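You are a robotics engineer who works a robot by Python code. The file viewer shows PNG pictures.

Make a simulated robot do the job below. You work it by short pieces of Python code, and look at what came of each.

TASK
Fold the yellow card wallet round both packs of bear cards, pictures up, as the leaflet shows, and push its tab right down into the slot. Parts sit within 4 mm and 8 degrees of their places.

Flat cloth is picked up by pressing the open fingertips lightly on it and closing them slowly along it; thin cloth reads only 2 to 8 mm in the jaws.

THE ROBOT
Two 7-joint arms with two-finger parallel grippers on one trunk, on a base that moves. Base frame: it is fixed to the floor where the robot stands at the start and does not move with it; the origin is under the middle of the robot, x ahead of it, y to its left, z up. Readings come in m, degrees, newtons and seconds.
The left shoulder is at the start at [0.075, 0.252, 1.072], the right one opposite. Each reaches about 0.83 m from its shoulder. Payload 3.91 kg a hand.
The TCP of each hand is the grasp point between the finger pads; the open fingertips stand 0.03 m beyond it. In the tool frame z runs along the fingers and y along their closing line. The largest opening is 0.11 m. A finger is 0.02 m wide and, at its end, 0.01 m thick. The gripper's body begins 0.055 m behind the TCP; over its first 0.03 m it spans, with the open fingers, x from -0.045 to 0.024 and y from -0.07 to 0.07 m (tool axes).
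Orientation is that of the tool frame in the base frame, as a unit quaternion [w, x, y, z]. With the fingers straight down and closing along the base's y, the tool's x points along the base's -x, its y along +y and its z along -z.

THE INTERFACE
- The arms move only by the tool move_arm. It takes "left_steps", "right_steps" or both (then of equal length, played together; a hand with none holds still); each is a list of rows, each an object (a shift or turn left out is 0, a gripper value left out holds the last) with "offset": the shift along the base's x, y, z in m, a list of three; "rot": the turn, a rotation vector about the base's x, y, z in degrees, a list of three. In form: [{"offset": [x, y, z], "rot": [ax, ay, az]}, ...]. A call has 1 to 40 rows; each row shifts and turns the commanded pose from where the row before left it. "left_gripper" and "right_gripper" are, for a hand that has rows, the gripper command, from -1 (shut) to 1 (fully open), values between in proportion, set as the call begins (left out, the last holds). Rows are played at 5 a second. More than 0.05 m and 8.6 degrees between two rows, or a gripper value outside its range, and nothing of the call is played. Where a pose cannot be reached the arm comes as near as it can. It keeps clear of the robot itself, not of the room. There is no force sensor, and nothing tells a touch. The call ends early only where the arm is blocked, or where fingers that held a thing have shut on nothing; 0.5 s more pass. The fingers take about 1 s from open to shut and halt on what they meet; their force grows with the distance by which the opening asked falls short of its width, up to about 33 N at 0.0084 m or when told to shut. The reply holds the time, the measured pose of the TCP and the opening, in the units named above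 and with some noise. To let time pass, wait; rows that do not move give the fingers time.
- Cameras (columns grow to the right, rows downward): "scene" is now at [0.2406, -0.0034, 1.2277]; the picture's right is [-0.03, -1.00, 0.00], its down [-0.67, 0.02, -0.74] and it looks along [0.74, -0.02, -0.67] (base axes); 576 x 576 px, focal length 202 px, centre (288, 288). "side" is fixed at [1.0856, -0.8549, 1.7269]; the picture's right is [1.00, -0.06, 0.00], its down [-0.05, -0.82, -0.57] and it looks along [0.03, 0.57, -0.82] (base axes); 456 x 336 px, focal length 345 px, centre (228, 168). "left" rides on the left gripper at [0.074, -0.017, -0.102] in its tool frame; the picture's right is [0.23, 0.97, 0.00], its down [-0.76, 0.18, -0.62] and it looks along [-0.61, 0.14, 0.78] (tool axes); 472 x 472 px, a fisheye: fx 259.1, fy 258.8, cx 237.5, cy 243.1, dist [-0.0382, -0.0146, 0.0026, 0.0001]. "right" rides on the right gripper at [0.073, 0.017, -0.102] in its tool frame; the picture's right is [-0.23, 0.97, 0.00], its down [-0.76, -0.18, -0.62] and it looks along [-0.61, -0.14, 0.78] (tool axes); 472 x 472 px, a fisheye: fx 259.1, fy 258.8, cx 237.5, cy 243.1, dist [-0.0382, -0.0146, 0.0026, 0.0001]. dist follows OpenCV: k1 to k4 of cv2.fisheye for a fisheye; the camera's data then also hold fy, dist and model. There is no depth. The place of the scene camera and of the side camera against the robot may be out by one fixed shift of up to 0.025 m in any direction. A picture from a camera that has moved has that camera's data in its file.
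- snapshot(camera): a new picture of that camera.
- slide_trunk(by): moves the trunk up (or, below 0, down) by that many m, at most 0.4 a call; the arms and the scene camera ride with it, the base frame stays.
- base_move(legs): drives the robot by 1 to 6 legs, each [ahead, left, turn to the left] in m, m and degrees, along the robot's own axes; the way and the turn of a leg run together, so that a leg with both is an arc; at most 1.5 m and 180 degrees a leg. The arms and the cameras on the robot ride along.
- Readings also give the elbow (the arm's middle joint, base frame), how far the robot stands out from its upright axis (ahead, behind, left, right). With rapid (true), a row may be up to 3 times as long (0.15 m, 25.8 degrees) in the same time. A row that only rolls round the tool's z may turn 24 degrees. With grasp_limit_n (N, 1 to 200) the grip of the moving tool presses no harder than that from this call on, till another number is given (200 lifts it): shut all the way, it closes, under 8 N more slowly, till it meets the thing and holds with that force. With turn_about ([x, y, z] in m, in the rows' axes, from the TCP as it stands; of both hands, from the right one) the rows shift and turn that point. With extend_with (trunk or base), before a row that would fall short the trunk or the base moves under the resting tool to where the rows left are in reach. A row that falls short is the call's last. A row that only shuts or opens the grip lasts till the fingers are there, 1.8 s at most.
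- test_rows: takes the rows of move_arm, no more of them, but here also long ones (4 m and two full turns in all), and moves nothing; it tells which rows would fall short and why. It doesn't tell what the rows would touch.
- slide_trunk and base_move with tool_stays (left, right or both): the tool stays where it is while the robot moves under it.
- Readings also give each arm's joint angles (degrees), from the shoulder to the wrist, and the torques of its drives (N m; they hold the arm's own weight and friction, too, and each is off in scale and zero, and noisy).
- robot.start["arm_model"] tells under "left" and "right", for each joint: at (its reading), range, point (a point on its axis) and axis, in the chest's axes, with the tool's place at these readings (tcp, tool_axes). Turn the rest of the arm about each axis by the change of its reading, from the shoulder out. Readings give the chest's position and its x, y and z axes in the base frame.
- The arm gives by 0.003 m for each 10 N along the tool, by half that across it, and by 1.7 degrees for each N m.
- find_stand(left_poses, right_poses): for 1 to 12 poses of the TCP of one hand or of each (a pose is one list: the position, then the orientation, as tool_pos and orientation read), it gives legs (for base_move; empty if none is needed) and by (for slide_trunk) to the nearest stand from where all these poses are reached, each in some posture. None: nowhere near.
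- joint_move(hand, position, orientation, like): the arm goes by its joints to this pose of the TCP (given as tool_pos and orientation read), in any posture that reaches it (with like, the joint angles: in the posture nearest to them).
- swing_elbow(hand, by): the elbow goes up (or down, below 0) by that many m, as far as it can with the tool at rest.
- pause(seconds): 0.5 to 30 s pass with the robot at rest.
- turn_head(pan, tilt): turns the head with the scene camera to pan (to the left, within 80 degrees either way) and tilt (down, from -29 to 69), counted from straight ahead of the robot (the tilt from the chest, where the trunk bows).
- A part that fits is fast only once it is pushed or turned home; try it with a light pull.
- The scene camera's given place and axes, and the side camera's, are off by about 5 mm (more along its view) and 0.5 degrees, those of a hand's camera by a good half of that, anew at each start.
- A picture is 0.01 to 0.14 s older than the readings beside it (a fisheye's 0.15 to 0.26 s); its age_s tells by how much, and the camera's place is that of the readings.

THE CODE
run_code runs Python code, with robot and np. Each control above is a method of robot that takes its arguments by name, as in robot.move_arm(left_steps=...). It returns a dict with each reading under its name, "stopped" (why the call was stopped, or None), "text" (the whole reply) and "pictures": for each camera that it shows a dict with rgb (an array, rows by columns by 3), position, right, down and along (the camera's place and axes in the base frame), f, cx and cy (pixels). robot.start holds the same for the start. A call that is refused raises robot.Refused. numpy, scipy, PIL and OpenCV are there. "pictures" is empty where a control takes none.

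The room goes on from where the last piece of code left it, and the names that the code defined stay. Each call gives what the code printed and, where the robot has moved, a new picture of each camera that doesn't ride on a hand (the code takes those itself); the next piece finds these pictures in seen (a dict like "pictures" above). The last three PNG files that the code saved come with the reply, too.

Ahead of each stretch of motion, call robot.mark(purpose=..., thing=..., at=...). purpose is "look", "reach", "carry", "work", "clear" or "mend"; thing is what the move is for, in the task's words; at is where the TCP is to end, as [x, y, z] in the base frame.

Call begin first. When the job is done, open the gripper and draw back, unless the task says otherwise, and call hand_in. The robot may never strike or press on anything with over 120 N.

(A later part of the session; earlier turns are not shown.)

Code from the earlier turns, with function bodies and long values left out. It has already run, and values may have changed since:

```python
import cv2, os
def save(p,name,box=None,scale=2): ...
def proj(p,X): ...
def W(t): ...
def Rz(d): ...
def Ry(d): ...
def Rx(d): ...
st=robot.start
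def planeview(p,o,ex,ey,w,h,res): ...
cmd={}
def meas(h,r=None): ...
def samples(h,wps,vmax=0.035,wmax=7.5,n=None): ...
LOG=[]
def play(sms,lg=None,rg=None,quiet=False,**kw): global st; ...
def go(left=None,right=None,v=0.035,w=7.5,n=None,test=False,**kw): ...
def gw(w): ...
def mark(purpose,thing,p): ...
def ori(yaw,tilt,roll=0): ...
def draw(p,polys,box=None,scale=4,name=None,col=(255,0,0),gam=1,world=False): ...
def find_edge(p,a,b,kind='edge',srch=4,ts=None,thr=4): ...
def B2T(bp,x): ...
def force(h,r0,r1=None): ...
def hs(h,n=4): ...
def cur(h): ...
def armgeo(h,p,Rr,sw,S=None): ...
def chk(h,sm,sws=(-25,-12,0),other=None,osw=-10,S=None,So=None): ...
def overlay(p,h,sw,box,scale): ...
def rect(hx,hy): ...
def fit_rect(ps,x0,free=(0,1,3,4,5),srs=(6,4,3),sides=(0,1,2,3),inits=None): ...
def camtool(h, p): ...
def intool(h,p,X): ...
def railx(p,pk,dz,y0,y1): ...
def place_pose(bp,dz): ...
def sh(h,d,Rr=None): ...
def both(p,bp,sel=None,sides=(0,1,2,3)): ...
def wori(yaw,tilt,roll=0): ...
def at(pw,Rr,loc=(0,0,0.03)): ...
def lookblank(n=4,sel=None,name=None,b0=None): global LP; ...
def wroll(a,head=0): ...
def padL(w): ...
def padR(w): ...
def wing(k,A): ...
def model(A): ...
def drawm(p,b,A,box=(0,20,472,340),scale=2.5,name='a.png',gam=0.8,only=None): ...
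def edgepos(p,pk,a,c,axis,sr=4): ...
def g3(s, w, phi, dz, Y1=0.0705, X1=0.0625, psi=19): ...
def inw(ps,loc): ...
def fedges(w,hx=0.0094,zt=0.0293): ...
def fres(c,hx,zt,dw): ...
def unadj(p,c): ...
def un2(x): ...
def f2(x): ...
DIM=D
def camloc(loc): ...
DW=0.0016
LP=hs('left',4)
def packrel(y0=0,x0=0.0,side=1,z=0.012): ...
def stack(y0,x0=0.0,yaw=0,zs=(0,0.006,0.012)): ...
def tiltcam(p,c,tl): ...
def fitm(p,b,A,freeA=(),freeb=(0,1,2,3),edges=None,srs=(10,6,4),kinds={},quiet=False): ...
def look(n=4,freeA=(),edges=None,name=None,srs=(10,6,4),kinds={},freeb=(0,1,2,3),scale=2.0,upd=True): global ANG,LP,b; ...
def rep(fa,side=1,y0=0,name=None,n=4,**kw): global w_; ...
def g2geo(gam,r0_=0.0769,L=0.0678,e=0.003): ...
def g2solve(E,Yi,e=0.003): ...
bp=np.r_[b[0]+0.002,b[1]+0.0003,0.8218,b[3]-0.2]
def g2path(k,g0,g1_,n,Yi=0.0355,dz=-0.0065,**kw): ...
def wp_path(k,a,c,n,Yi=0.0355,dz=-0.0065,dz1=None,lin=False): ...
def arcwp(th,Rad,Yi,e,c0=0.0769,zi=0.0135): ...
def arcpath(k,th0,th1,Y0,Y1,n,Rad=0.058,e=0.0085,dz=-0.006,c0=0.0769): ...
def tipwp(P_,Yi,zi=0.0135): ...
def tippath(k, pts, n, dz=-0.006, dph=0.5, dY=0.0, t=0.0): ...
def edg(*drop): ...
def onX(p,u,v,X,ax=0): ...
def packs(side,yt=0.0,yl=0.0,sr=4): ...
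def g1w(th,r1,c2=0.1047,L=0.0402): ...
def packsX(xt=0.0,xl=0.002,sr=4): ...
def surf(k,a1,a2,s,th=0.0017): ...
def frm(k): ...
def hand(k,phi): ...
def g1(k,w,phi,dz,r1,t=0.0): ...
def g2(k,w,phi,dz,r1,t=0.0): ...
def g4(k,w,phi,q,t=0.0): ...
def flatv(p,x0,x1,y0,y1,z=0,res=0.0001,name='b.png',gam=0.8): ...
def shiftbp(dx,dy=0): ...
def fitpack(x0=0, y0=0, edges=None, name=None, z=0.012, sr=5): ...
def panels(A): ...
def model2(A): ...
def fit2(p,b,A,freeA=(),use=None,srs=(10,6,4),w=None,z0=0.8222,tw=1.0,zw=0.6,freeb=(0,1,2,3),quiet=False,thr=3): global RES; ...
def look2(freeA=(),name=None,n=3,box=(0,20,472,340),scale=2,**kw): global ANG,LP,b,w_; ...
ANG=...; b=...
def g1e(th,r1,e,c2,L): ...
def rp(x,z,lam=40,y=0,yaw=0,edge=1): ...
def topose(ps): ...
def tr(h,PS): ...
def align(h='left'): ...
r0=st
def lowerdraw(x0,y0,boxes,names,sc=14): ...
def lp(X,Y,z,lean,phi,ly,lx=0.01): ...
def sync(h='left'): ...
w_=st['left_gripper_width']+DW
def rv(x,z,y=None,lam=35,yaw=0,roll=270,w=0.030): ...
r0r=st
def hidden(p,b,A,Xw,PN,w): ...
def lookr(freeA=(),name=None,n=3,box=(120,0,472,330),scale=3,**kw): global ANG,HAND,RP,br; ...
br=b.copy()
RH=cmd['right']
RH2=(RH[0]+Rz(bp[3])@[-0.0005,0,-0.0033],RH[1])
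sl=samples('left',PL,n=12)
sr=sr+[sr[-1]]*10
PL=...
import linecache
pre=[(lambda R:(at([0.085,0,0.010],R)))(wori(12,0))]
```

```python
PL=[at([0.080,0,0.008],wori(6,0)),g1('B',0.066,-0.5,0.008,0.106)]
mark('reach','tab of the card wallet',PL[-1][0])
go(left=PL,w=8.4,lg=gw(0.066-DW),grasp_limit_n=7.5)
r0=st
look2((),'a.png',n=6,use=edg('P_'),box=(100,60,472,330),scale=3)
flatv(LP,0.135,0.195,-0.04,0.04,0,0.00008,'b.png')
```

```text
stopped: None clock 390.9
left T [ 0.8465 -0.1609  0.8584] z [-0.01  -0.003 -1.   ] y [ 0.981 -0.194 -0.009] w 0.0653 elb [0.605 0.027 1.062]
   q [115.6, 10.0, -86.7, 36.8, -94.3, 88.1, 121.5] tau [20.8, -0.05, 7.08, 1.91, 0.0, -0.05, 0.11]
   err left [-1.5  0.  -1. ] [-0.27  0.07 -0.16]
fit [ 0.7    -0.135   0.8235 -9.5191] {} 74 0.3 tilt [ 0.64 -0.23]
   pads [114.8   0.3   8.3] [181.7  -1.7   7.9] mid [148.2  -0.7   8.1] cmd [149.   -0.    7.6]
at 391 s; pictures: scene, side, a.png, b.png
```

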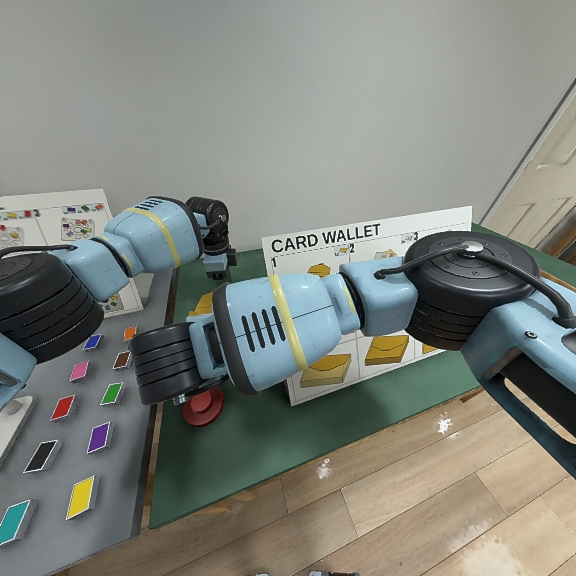

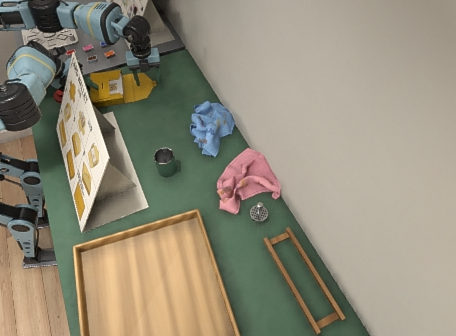

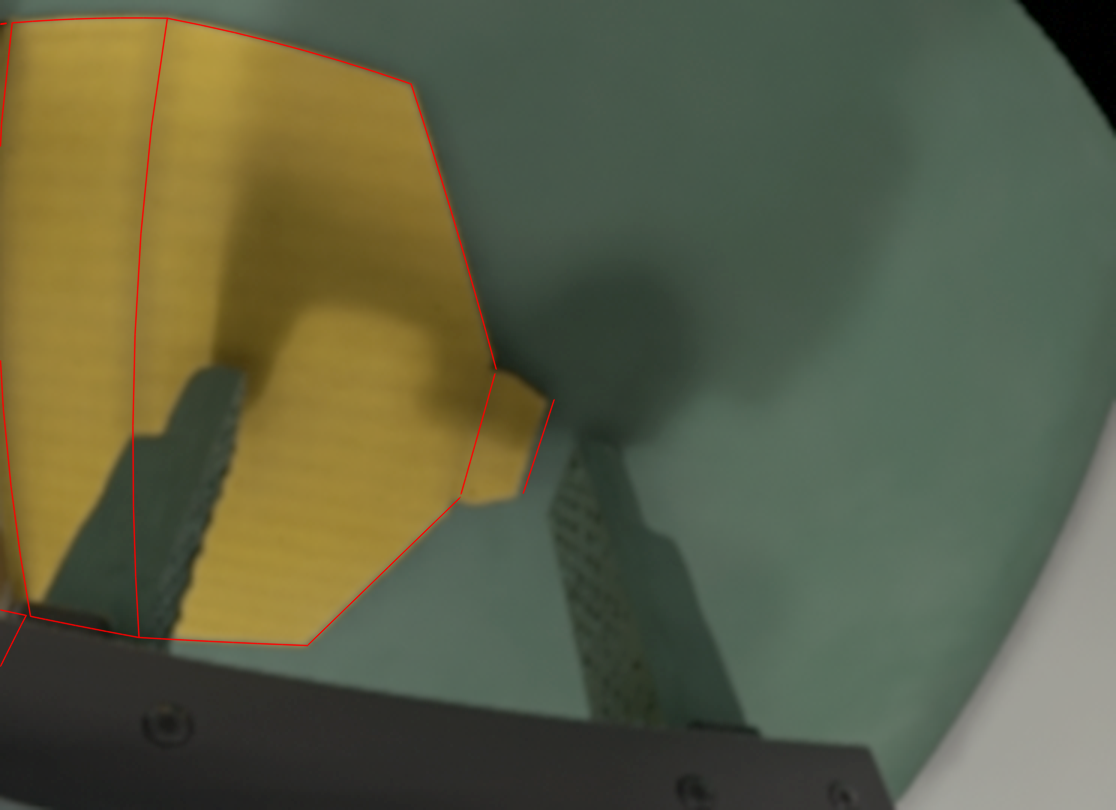

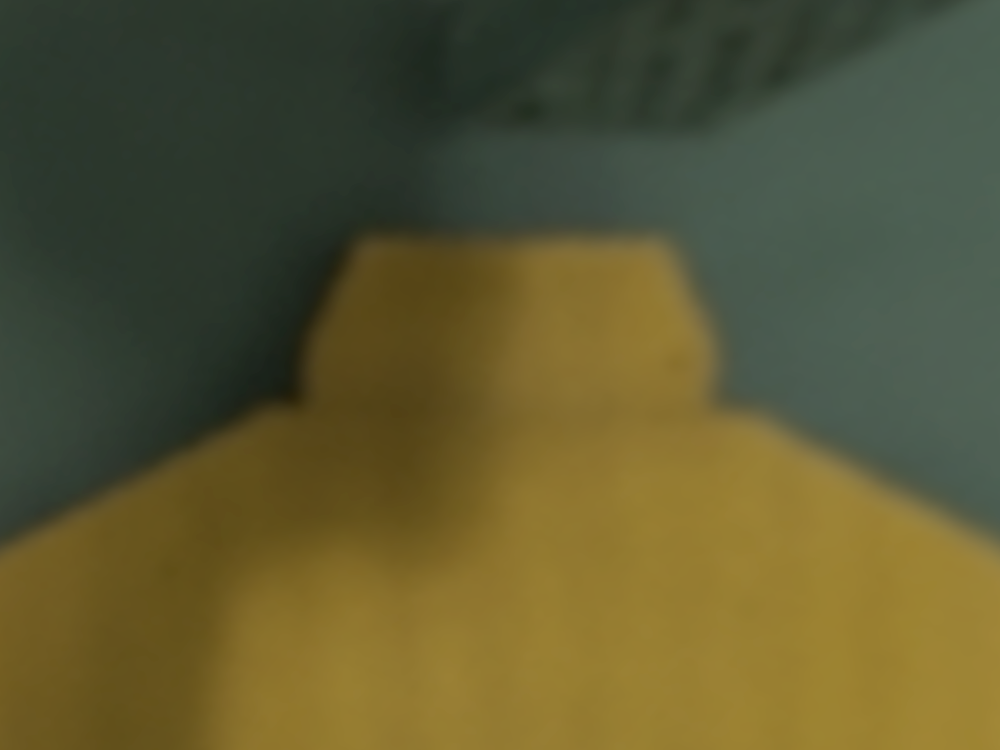

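```python
DIM['l2']=0.0730; DIM['ly2']=0.0195; TAB=0.0136
mark('work','tab of the card wallet',g1('B',0.054,9,-0.007,0.105)[0])
play({'left':[g1('B',0.0669,ph,dz,r) for ph,dz,r in((-1.2,0.004,0.1035),(-1.5,0.0,0.1025),(-1.5,-0.003,0.1025))]},quiet=True)
f=force('left',r0); print(f,inw(meas('left'),(0,-0.0335,0.03)),inw(meas('left'),(0,0.0335,0.03)))
P=[g1('B',w,-1.5,-0.003,r) for w,r in((0.065,0.1032),(0.063,0.104),(0.0617,0.1043),(0.0617,0.1040),(0.0617,0.1037))]
for ph,w,dz in((0,0.0616,-0.004),(2.5,0.0612,-0.0055),(5.5,0.060,-0.006),(8,0.058,-0.006),(9.3,0.0555,-0.006)): P.append(g1('B',w,ph,dz,0.1037))
play({'left':P},lg=gw(0.0535-DW),grasp_limit_n=7.5,quiet=True)
print(st['left_gripper_width'],force('left',r0),force('right',r0r))
ANG['B3']=65
look2(('B1','B2'),None,n=4,use=edg('P_','B_tip','B_c3'))
draw(LP,[],(150,130,350,290),5,'a.png',gam=0.7)
```

```text
[-0.8  0.7  7. ] [111.5  -1.    0.1] [178.5  -1.   -1.5]
0.0503 [ 7.2 -2.   5.3] [ 0.5 -0.9 20.8]
fit [  0.6987  -0.1306   0.8228 -11.0709] {'B1': 1.8, 'B2': -2.5} 53 0.28 tilt [ 0.19 -0.82]
   pads [119.6  -0.6   2. ] [170.6  -0.6  11.5] mid [145.1  -0.6   6.7] cmd [141.   -0.    0.1]
at 395 s; pictures: scene, side, a.png
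```

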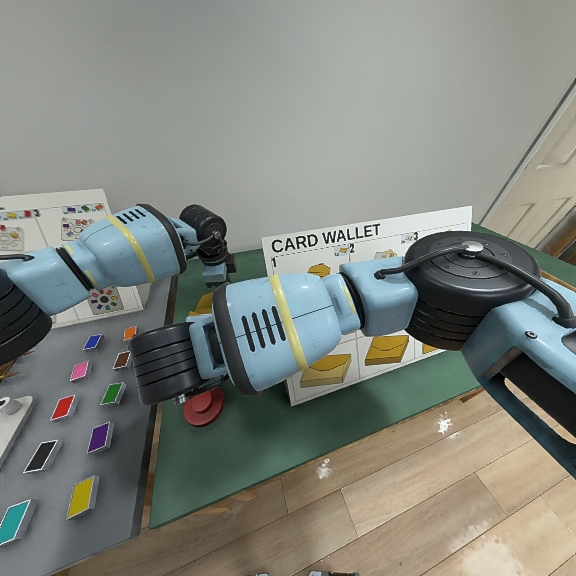

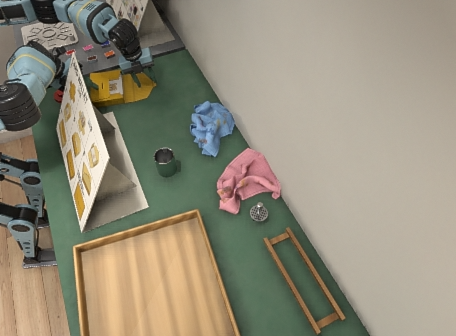

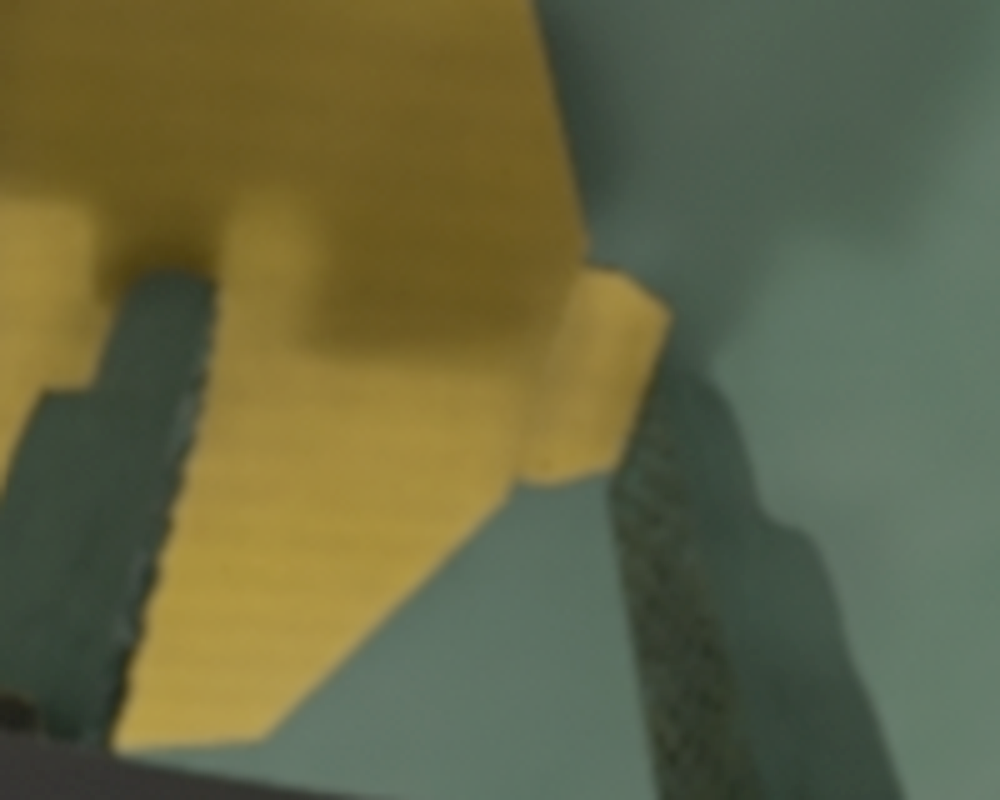

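```python
play({'left':[g1('B',0.058,ph,dz,r) for ph,dz,r in((7,-0.003,0.1105),(3,-0.002,0.1125),(-0.3,-0.003,0.1125))]},lg=gw(0.058-DW),grasp_limit_n=7.9,quiet=True)
print(st['left_gripper_width'],force('left',r0)); ANG.update(B1=0,B2=0,B3=25)
look2((),None,n=3,use=edg('P_','B_tip','B_c3')); draw(LP,[],(150,130,350,290),4,'b.png',gam=0.7)
xo=camloc((0,w_/2,0.03))
if xo[0]>176.0 and xo[2]<2.5:
    P=[g1('B',w,ph,dz,0.112) for w,ph,dz in((0.056,-0.2,-0.004),(0.054,0,-0.005),(0.052,1.5,-0.006),(0.050,3.2,-0.006),(0.0475,4.2,-0.006),(0.045,4.6,-0.006),(0.0425,5,-0.006),(0.040,5,-0.006),(0.0375,4.6,-0.006),(0.035,4.0,-0.006),(0.033,3.4,-0.006),(0.032,3.2,-0.006))]
    play({'left':P},lg=gw(0.032-DW),grasp_limit_n=7.9,quiet=True)
    print(st['left_gripper_width'],force('left',r0),force('right',r0r)); ANG['B3']=160
    look2((),None,n=4,use=edg('P_','B_tip','B_c3'))
    draw(LP,[],(150,130,350,290),5,'a.png',gam=0.7)
```

```text
0.0563 [ 1.1 -0.3  3.7]
fit [  0.6993  -0.1312   0.8231 -11.072 ] {} 63 0.31 tilt [ 0.55 -0.76]
   pads [123.3  -0.3   1.2] [181.2  -0.3   1.4] mid [152.2  -0.3   1.3] cmd [151.5  -0.   -3.2]
0.0305 [1.  0.1 8.6] [ 1.2 -0.2 20.8]
fit [  0.6998  -0.1282   0.824  -11.6442] {} 63 0.34 tilt [ 0.38 -1.11]
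   pads [124.   -0.3   1.2] [156.   -0.1   3.7] mid [140.   -0.2   2.5] cmd [138.   -0.   -4.5]
at 399 s; pictures: scene, side, b.png, a.png
```

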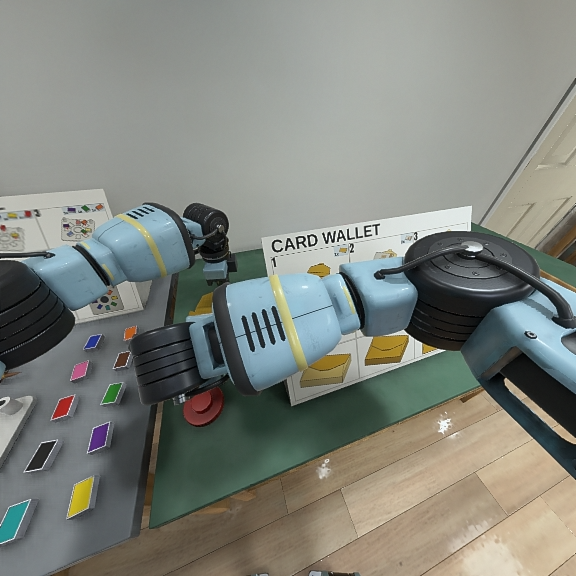

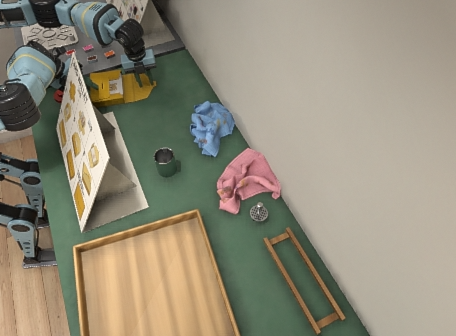

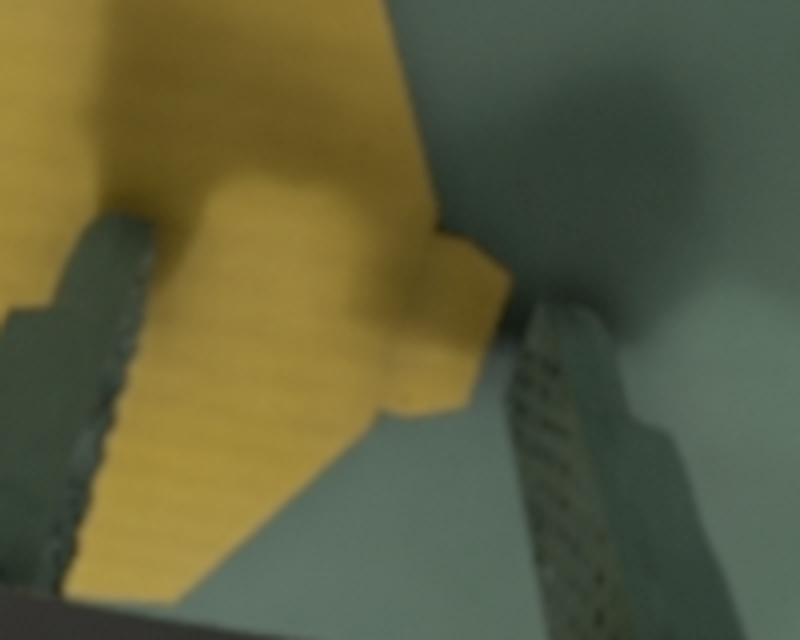

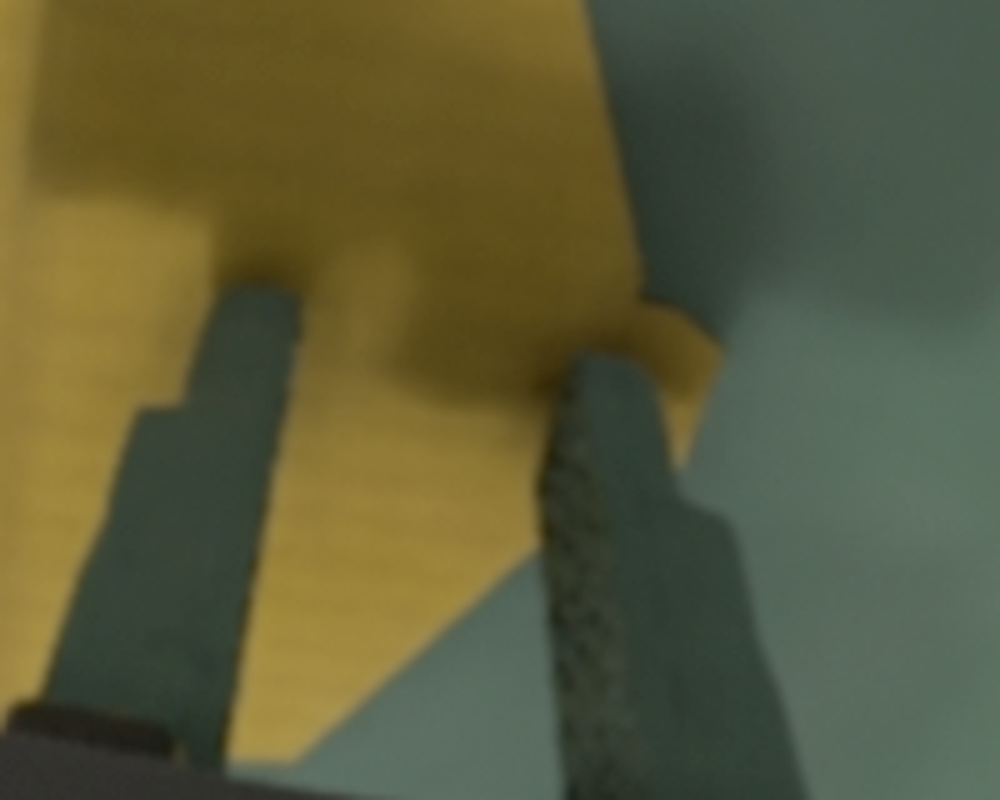

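```python
mark('mend','tab of the card wallet',g1('B',0.062,-1.6,-0.003,0.106)[0])
play({'left':[g1('B',0.033,6,-0.001,0.112),g1('B',0.034,8,0.001,0.112)]},quiet=True)
play({'left':[g1('B',w,ph,dz,r) for w,ph,dz,r in((0.050,7,0.002,0.109),(0.062,4,0.002,0.1065),(0.062,0,0.0,0.1058),(0.062,-1.7,-0.0035,0.1052))]},lg=gw(0.062-DW),grasp_limit_n=7.9,quiet=True)
print(st['left_gripper_width'],force('left',r0)); ANG.update(B1=0,B2=0,B3=18); b[:]=[0.6993,-0.1312,0.8225,-11.07]
look2((),None,n=6,use=edg('P_','B_tip','B_c3'),freeb=(0,1,2))
def tabpoly(A,bb):
    M=model(A); c=np.mean(M['B_c3'],0); e=(np.mean(M['B_tip'],0)-c)/TAB; y=np.array([0,1.,0])
    return B2T(bb,np.array([c+y*0.016,c+e*0.0035+y*0.0167,c+e*TAB+y*0.0125,c+e*TAB-y*0.0125,c+e*0.0035-y*0.0167,c-y*0.016,c+y*0.016]))
draw(LP,[tabpoly(ANG,b)],(230,170,320,260),9,'a.png',gam=0.7)
lookr(('F1','F2'),None,n=6,use=edg('P_','B_tip','B_c3'))
ims=[draw(RP,[tabpoly(dict(ANG,B3=a),br)] if a is not None else [],(362,80,396,130),10,None,gam=0.8) for a in(None,0,15,30)]
save(np.hstack(ims),'b.png',None,1)
```

```text
0.0602 [1.  1.4 7.7]
fit [  0.6996  -0.131    0.8236 -11.07  ] {} 65 0.34 tilt [ 0.54 -0.73]
   pads [117.6  -1.4   1. ] [179.4  -1.5   0. ] mid [148.5  -1.4   0.5] cmd [146.2  -0.   -4.7]
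fit [  0.697   -0.132    0.8231 -11.3571] {'F1': 90.0, 'F2': 93.7} 108 0.18 tilt [-0.25 -0.37]
   right pads [array([-31.8, -11.9,  28.4]), array([-56.9, -12. ,   9.4])] cmd [-35.9 -13.2  18.6]
at 401 s; pictures: scene, side, a.png, b.png
```

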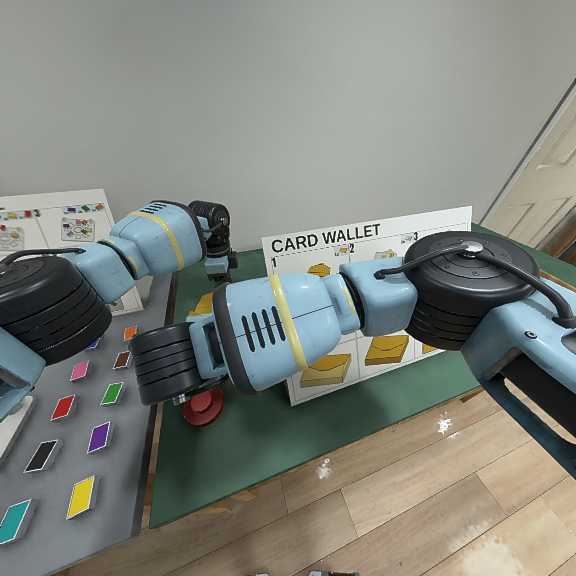

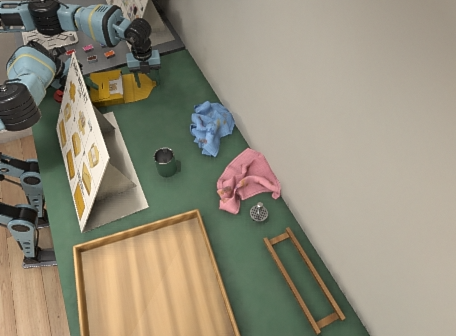

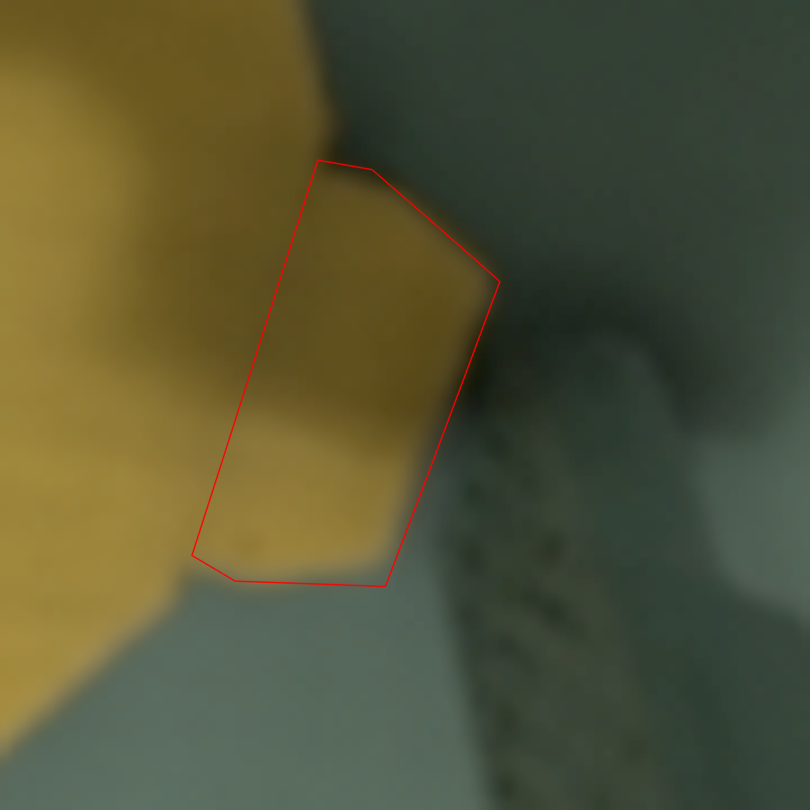

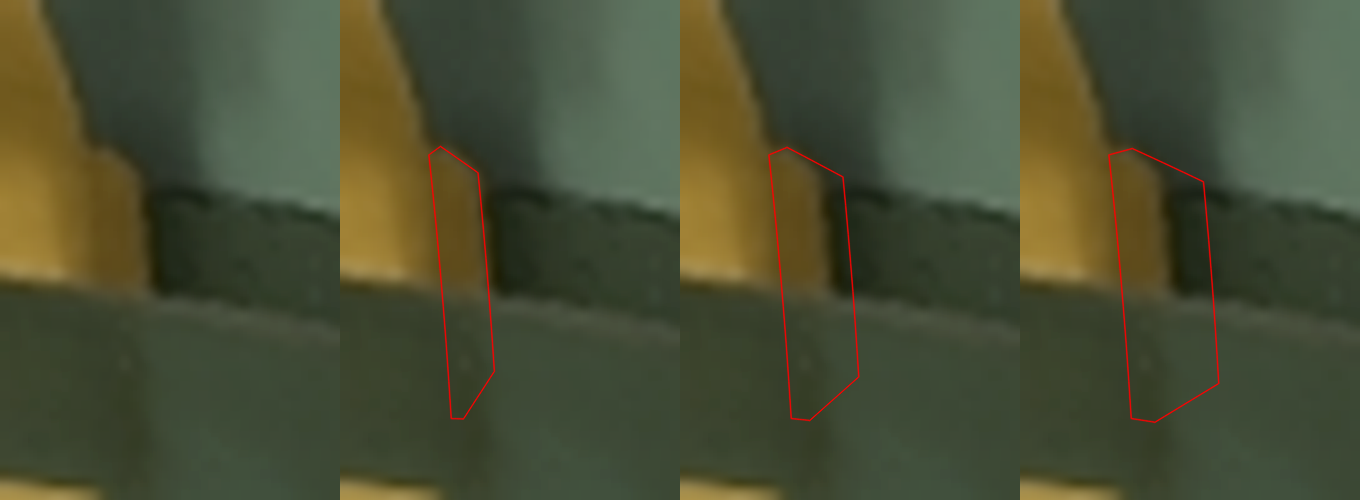

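```python
for r in LOG[-8:]:
    w=r['left_gripper_width']+DW; m=meas('left',r)
    print(r['clock'],round(w,4),inw(m,(0,-w/2-0.01,0.03)),inw(m,(0,-w/2,0.03)),inw(m,(0,w/2,0.03)),force('left',r0,r),r['chest position'])
```

```text
388.0 0.0852 [61.1 52.3  4.2] [61.1 42.3  4.2] [ 60.8 -42.9   4. ] [ 0.2  0.8 -0.5] [0.2309, -0.068, 1.1007]
390.9 0.0669 [104.   -0.3   7. ] [114.   -0.3   6.9] [180.9  -0.5   6.3] [0. 0. 0.] [0.2309, -0.068, 1.1007]
391.8 0.0668 [101.6  -1.    0.4] [111.6  -1.    0.1] [178.4  -1.   -1.5] [-0.8  0.7  7. ] [0.2311, -0.0685, 1.101]
395.3 0.0519 [106.1  -0.4  -2.1] [115.9  -0.4  -0.4] [167.1  -0.5   8.3] [ 7.2 -2.   5.3] [0.2323, -0.0681, 1.1001]
396.5 0.0579 [111.3   0.3  -1.2] [121.3   0.3  -1.3] [179.2   0.3  -1.9] [ 1.1 -0.3  3.7] [0.232, -0.068, 1.1001]
398.9 0.0321 [111.6  -0.1  -1.4] [121.6  -0.1  -0.8] [153.6  -0.1   1.1] [1.  0.1 8.6] [0.2319, -0.0682, 1.1002]
399.8 0.0326 [111.1  -1.2   1.9] [121.   -1.2   3.2] [153.3  -1.1   7.7] [-0.8  0.9 -0. ] [0.2322, -0.068, 1.1001]
400.9 0.0618 [104.5  -1.3   0.5] [114.5  -1.3   0.2] [176.2  -1.3  -1.6] [1.  1.4 7.7] [0.2318, -0.0681, 1.1002]
at 401 s; pictures: none, as the robot has not moved
```

```python
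P=[g1('B',w,-1.8,-0.003,r) for w,r in((0.061,0.1042),(0.060,0.1037),(0.058,0.1045),(0.058,0.1045),(0.058,0.1045),(0.058,0.1045),(0.058,0.1045))]
for ph,w,dz,r in((-0.3,0.058,-0.003,0.1043),(1.8,0.0575,-0.0035,0.104),(4.2,0.056,-0.0045,0.104),(6.5,0.054,-0.0055,0.104),(7.8,0.052,-0.006,0.104)): P.append(g1('B',w,ph,dz,r))
mark('work','tab of the card wallet',P[-1][0])
play({'left':P},lg=gw(0.048-DW),grasp_limit_n=5.5,quiet=True)
def tabs(angs=(None,0,30,60),box=(360,76,404,134)):
    global RP
    w=st['left_gripper_width']+DW; m=meas('left'); print(round(w,4),inw(m,(0,-w/2-0.01,0.03)),inw(m,(0,w/2,0.03)),force('left',r0),force('right',r0r))
    lookr(('B1','B2'),None,n=5,use=edg('P_','B_tip','B_c3'))
    save(np.hstack([draw(RP,[tabpoly(dict(ANG,B3=a),br)] if a is not None else [],box,8,None,gam=0.8) for a in angs]),'b.png',None,1)
    draw(hs('left',4),[],(170,140,340,280),5,'a.png',gam=0.7)
tabs()
```

```text
0.0481 [105.2  -1.5  -0.4] [162.8  -1.5   7.4] [0.6 0.1 7.5] [ 0.8 -0.2 20.8]
fit [  0.6967  -0.1318   0.823  -11.3235] {'B1': -0.2, 'B2': 0.1} 108 0.16 tilt [-0.23 -0.36]
   right pads [array([-31.8, -12. ,  28.3]), array([-56.9, -12.1,   9.4])] cmd [-35.9 -13.2  18.6]
at 404 s; pictures: scene, side, b.png, a.png
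```

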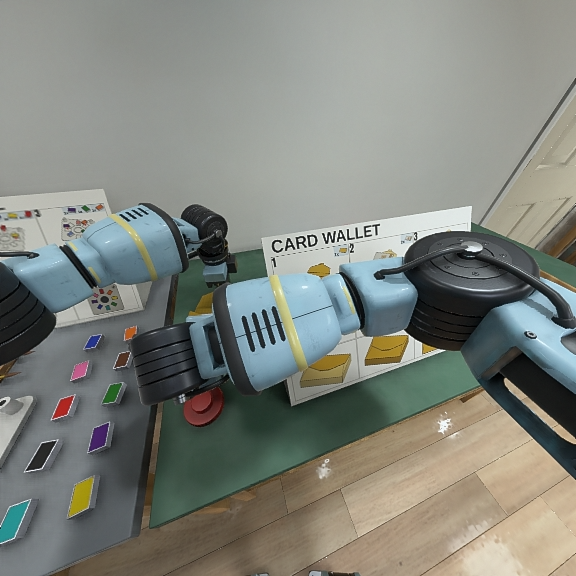

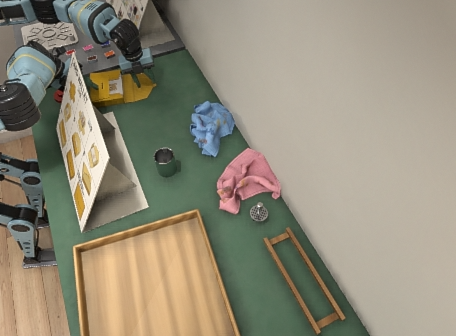

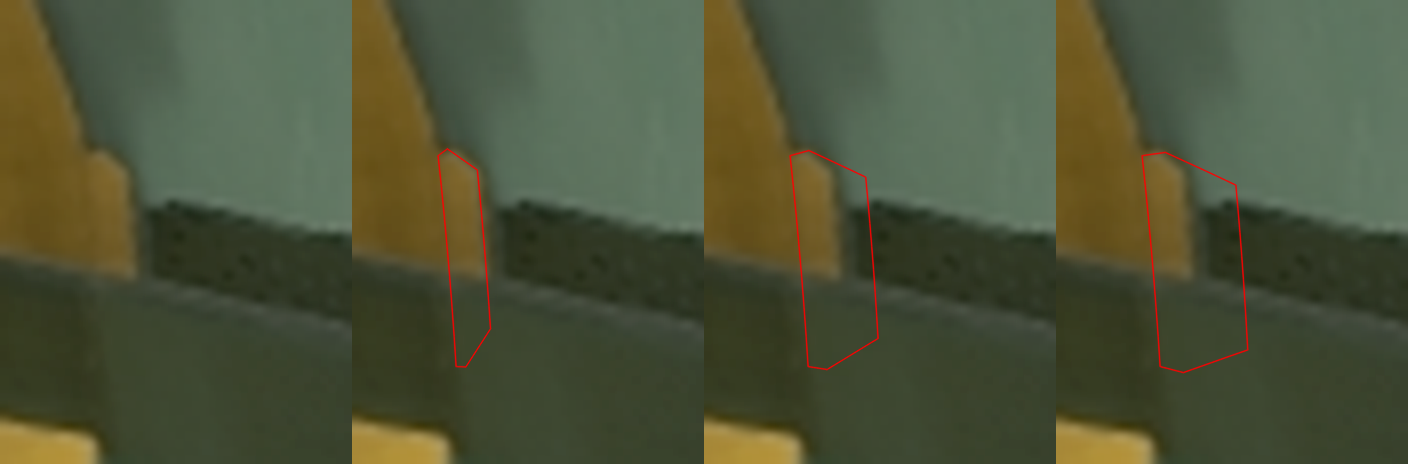

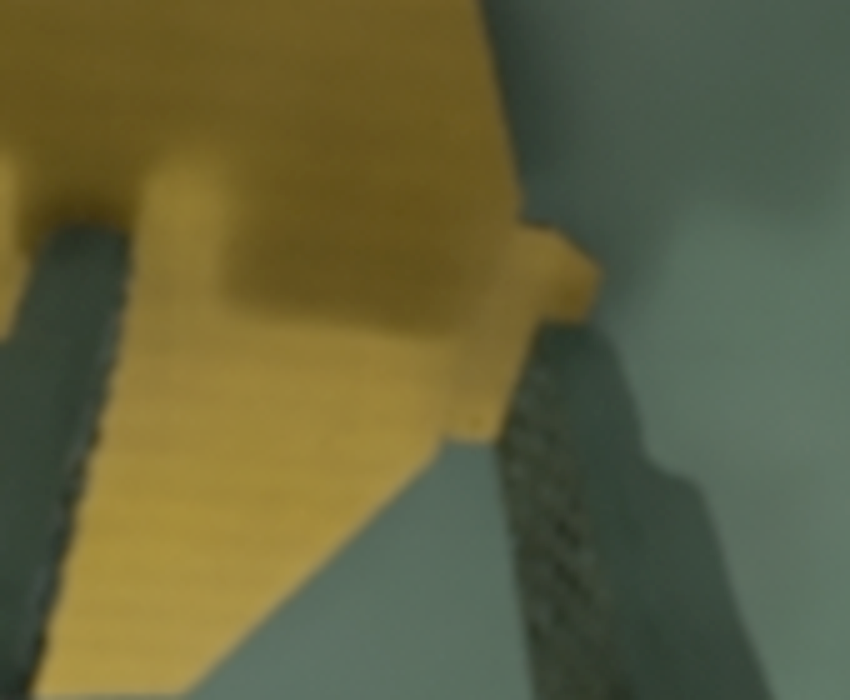

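```python
mark('mend','lid and tab of the card wallet',g1('B',0.058,-1.8,0.02,0.102)[0])
play({'left':[g1('B',w,ph,dz,r) for w,ph,dz,r in((0.055,7,0.000,0.1055),(0.062,4,0.002,0.1060),(0.062,0,0.0,0.1056),(0.062,-2.2,-0.0025,0.1050))]},lg=gw(0.062-DW),grasp_limit_n=7.9,quiet=True)
def lrep():
    w=st['left_gripper_width']+DW; m=meas('left'); print(st['clock'],round(w,4),inw(m,(0,-w/2-0.01,0.03)),inw(m,(0,w/2,0.03)),force('left',r0),force('right',r0r)); return w
lrep()
P=[g1('B',w,-2.4,-0.0022,r) for w,r in((0.061,0.1042),(0.060,0.1037),(0.058,0.1045),(0.058,0.1045),(0.058,0.1045))]
play({'left':P},lg=gw(0.046-DW),grasp_limit_n=4.5,quiet=True)
w=lrep()
if w>0.054:
    P=[g1('B',0.058,-2.4,dz,r) for dz,r in((0.001,0.1043),(0.006,0.104),(0.014,0.103),(0.022,0.1015),(0.026,0.1005))]
    play({'left':P},quiet=True); ANG.update(B1=8,B2=6)
    lrep(); pr=hs('right',4); draw(pr,[],(300,30,440,200),6,'b.png',gam=0.8)
    draw(hs('left',4),[],(170,140,340,280),5,'a.png',gam=0.7)
```

```text
405.0 0.0625 [104.    0.    1.2] [176.5  -0.2  -1.6] [1.9 2.1 5. ] [ 0.6 -0.7 20.5]
406.1 0.0551 [107.7  -0.7   1.1] [172.8  -0.5  -0.8] [ 9.6 -2.4  4. ] [-0.6 -0.6 21.2]
408.0 0.0479 [103.8  -0.6  25.9] [161.6  -0.4  23.1] [ 1.  -0.4 -1.2] [-0.5 -0.4 20.4]
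at 408 s; pictures: scene, side, b.png, a.png
```

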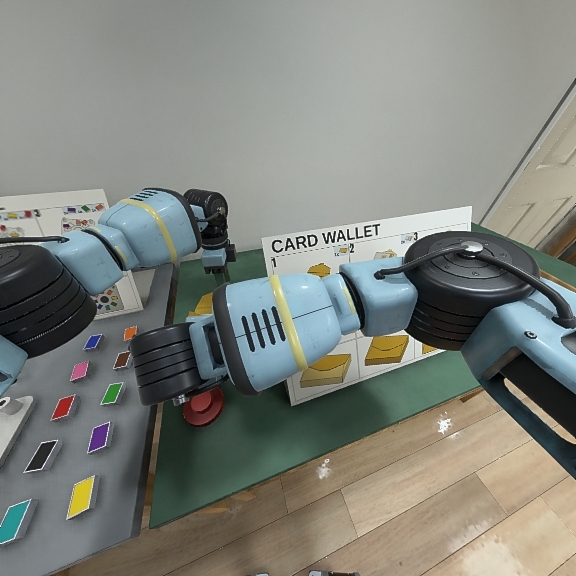

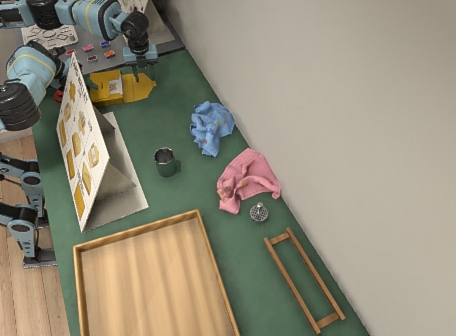

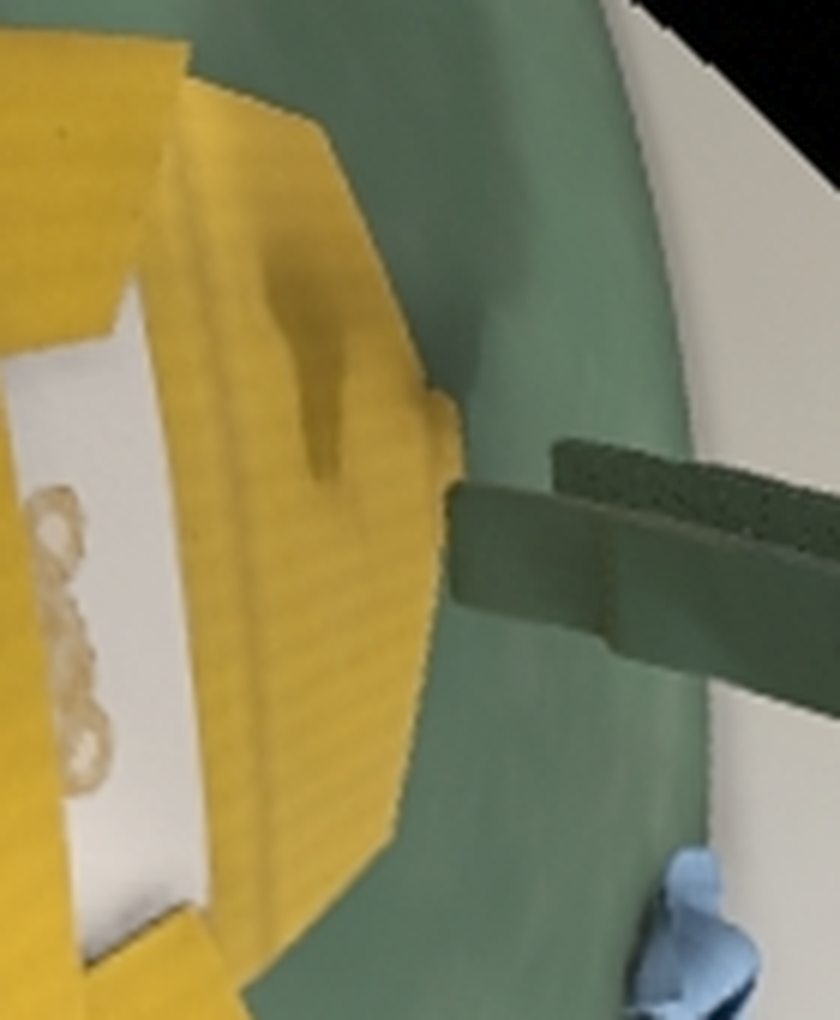

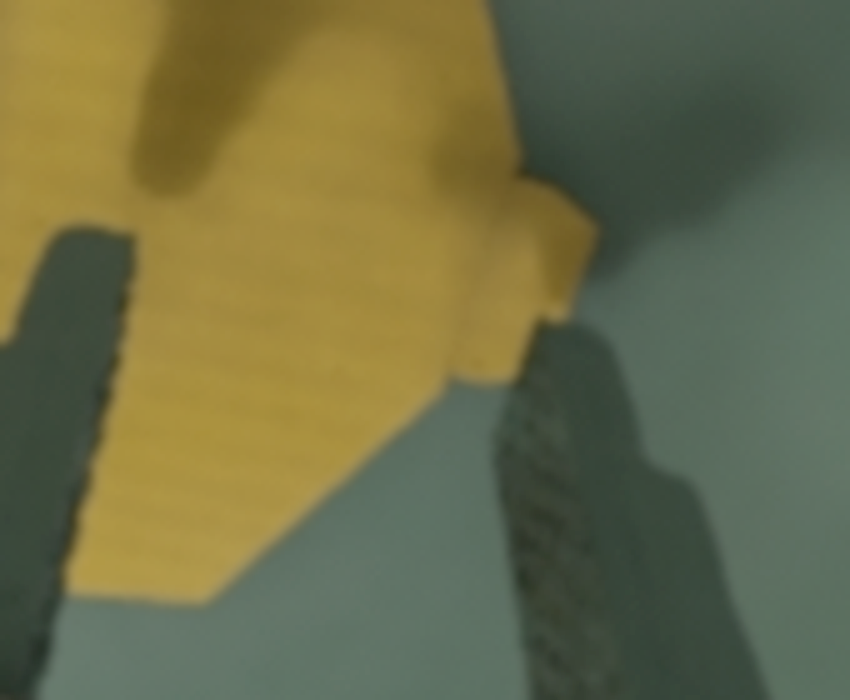

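```python
ANG.update(B1=2,B2=2,B3=2)
def lidh(n=8):
    global RP
    p=hs('right',n); p['f32']=p['rgb'].astype(np.float32)
    for k in('position','right','down','along'): p[k]=RP0[k]
    M=model(dict(ANG,B1=0,B2=0,B3=0)); out={}
    for nm,ts in(('B_gp',(0.15,0.3,0.45)),('B_gp',(0.7,0.8,0.9)),('B_gm',(0.15,0.3,0.45)),('B_tip',(0.7,0.8,0.9))):
        e0,e1=M[nm]; hs_=[]
        for t,uv,nr in find_edge(p,W(B2T(br0,e0)),W(B2T(br0,e1)),'edge',9,ts=list(ts),thr=3):
            X=e0+t*(e1-e0); u0=proj(p,W(B2T(br0,X))); u1=proj(p,W(B2T(br0,X+[0,0,0.001])))
            hs_.append(((uv-u0)@nr)/((u1-u0)@nr))
        print(nm,ts[1],np.round(hs_,1),end=' | ')
    print()
RP0=RP; br0=br.copy()
lidh()
look2(('B1','B2'),'a.png',n=4,use=edg('P_','B_tip','B_c3'),freeb=(0,1,2))
```

```text
B_gp 0.3 [0.2 0.2 0.2] | B_gp 0.8 [0.2 0.2 0.2] | B_gm 0.3 [0.2 0.4 0.2] | B_tip 0.8 [0.4 0.3 0.3] | 
fit [  0.6974  -0.1295   0.8217 -11.07  ] {'B1': -1.1, 'B2': 1.8} 93 0.3 tilt [ 0.7  -0.21]
   pads [117.8  -1.6  26.8] [165.6  -1.5  24.8] mid [141.7  -1.5  25.8] cmd [139.5  -0.   24.4]
at 408 s; pictures: a.png
```

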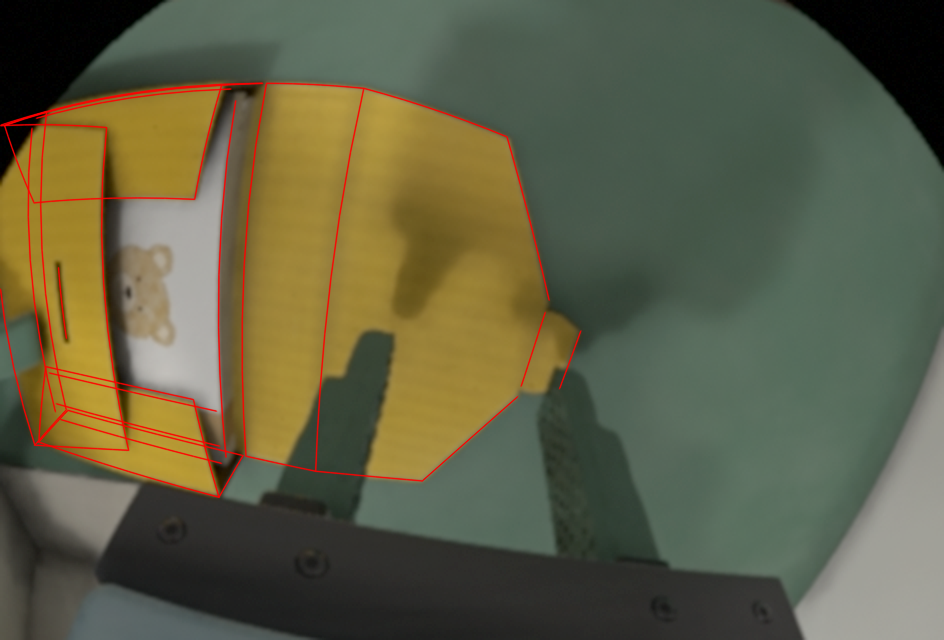

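```python
p=hs('right',16); o,Rt=camtool('right',p); w=st['right_gripper_width']+DW
ims=[]
for sg in (1,-1):
    org=W(o+Rt@np.array([0.009,sg*(w/2-0.006),0.036])); ex=W(Rt[:,1]*sg); ey=W(-Rt[:,2])
    im=planeview(p,org,ex,ey,0.026,0.036,0.00004); im=(255*(im/255.)**0.7).astype(np.uint8).copy()
    for x in (150,400): cv2.line(im,(x,0),(x,60),(255,0,0),1)
    cv2.line(im,(0,150),(60,150),(255,0,0),1); ims.append(im)
save(np.hstack(ims),'a.png',None,1)
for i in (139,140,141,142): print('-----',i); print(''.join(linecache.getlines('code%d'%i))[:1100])
```

```text
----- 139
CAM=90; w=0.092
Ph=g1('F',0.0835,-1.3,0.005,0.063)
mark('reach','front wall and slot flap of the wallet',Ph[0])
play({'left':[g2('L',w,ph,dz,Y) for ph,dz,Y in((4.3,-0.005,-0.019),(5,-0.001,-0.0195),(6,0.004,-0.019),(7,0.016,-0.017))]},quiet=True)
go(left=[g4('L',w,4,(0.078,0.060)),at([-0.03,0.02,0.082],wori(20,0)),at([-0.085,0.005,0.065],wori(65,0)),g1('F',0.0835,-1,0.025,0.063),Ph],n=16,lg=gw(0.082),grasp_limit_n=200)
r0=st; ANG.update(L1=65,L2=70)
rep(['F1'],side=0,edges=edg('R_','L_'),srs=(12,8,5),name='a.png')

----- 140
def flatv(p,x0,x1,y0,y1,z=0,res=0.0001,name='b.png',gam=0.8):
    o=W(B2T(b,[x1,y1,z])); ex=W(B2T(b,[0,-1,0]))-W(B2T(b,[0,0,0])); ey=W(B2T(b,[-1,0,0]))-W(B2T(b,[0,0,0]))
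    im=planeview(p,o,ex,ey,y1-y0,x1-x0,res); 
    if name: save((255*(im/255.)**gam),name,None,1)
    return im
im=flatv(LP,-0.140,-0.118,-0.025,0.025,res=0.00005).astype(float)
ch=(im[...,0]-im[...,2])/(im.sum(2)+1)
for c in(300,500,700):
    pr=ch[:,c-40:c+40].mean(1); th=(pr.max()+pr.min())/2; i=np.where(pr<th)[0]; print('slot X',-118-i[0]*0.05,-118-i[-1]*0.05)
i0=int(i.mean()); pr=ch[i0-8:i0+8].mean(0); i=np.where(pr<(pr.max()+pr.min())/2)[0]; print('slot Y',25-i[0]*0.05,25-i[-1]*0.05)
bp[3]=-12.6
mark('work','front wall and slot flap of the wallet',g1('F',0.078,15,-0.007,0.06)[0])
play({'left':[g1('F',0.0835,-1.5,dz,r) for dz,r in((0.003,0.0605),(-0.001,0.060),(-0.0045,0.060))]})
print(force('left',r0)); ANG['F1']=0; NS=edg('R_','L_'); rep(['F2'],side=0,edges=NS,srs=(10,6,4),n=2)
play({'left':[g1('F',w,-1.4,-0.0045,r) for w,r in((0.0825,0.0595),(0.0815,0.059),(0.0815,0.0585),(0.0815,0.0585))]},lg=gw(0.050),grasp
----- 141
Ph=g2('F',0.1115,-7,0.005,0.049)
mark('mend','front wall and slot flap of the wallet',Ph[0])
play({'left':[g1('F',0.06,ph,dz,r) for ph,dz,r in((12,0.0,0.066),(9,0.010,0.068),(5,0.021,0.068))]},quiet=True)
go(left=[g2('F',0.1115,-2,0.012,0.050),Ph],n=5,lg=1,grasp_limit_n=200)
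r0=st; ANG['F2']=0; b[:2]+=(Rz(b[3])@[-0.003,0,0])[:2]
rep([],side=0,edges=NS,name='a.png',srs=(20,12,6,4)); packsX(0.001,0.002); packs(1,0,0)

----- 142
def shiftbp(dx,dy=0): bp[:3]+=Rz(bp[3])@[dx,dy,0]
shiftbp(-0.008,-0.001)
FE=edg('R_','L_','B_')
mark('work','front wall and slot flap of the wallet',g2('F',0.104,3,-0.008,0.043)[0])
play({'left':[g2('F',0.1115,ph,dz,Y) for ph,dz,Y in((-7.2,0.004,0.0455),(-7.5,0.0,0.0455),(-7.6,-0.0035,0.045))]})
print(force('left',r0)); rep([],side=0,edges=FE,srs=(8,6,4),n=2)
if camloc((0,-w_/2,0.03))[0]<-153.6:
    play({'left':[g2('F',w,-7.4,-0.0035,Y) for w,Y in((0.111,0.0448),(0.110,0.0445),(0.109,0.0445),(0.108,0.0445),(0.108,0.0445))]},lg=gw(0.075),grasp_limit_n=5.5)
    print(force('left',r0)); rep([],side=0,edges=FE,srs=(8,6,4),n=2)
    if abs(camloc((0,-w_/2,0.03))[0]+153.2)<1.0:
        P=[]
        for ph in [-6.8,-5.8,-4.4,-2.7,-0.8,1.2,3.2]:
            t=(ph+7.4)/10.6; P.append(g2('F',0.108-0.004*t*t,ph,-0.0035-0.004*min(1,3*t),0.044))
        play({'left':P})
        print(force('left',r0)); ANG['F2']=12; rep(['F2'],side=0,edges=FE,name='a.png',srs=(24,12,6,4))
at 408 s; pictures: a.png
```

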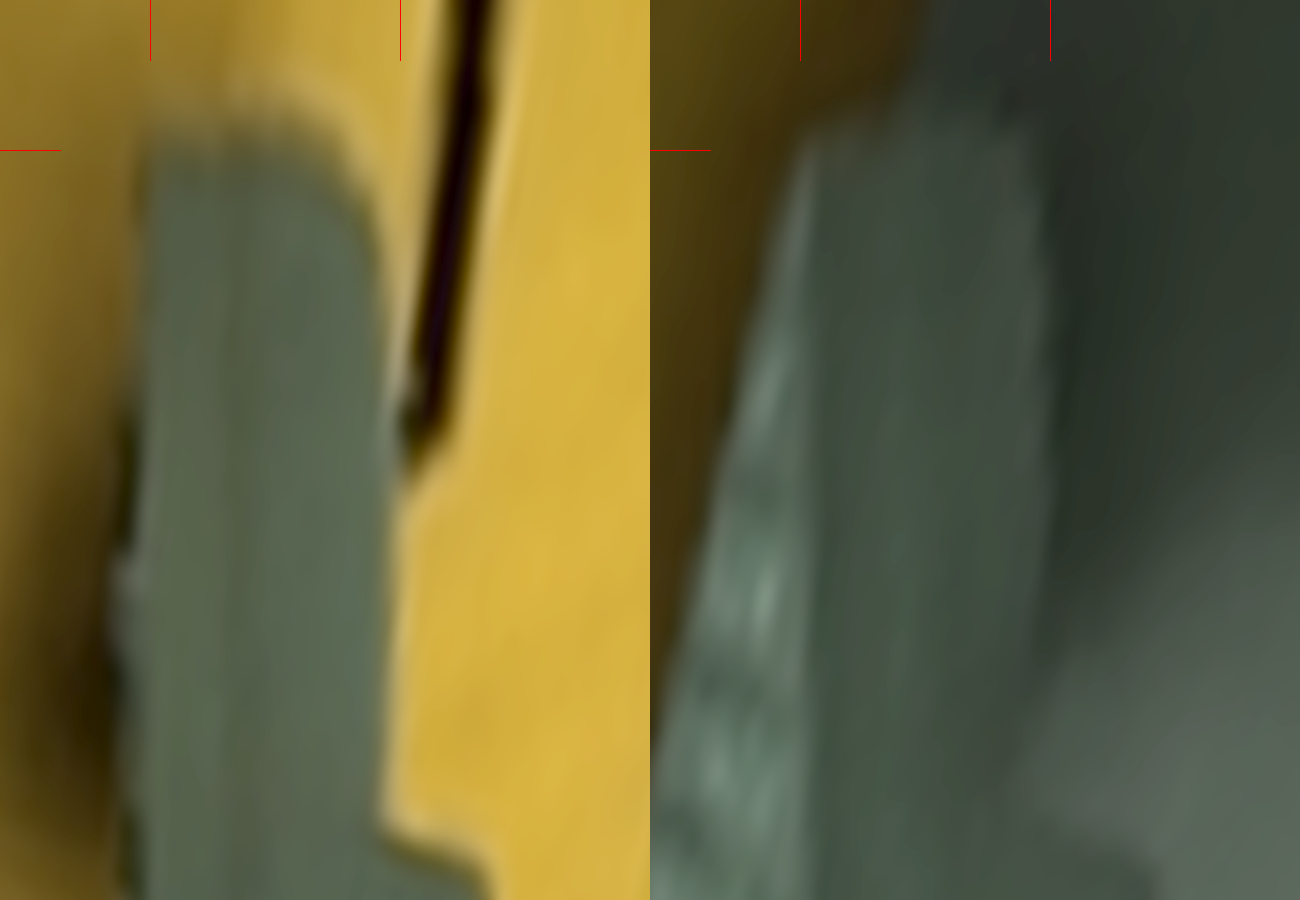

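```python
OFF=np.array([-0.0016,0.0012,0])
def ec(P,w,phi,psi=28.5,d=0.0,tl=0):
    Rr=Rz(bp[3]+90+psi)@Rx(-phi)@Ry(tl)@ori(0,0); n=np.array([np.cos(np.radians(psi)),np.sin(np.radians(psi)),0])
    return at(np.array(P)+OFF+d*n,Rr,(0,w/2,0.03))
E0=np.array([0.1478,0.0468,0])
P=[ec(E0+[0,0,0.008],0.075,-1.9,d=0.0055),ec(E0+[0,0,-0.0042],0.075,-1.9,d=0.0035)]
print(tr('left',P))
mark('reach','lid of the card wallet',P[-1][0])
go(left=P,n=7,lg=gw(0.075-DW),grasp_limit_n=7.9,quiet=True)
def erep():
    w=st['left_gripper_width']+DW; m=meas('left'); q=inw(m,(0,w/2,0.03)); print(st['clock'],'w',round(w,4),'inner',inw(m,(0,-w/2,0.03)),'outer',q,'d',((q-E0*1000)[:2]@[0.879,0.477]).round(1),force('left',r0),force('right',r0r)); return w
erep(); ANG.update(B1=0,B2=0,B3=0)
look2((),'a.png',n=5,use=edg('P_','B_tip','B_c3'),freeb=(0,1,2),box=(150,100,400,300),scale=4)
print('gap',(camloc((0,w_/2,0.03))-E0*1000)[:2]@[0.879,0.477],camloc((0.01,w_/2,0.03)),camloc((-0.01,w_/2,0.03)))
```

```text
every row is in reach
409.7 w 0.0746 inner [82.5 14.1  0.2] outer [148.   49.8  -1.8] d 1.6 [0.1 2.  4.9] [-0.2 -0.8 20.9]
fit [  0.698   -0.1299   0.8184 -11.07  ] {} 84 0.44 tilt [ 0.69 -0.22]
   pads [86.6 13.5  4.9] [152.1  49.2   3.8] mid [119.3  31.3   4.4] cmd [116.3  31.8  -3. ]
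gap 4.924500000000009 [147.3  58.    3.9] [156.9  40.4   3.8]
at 410 s; pictures: scene, side, a.png
```

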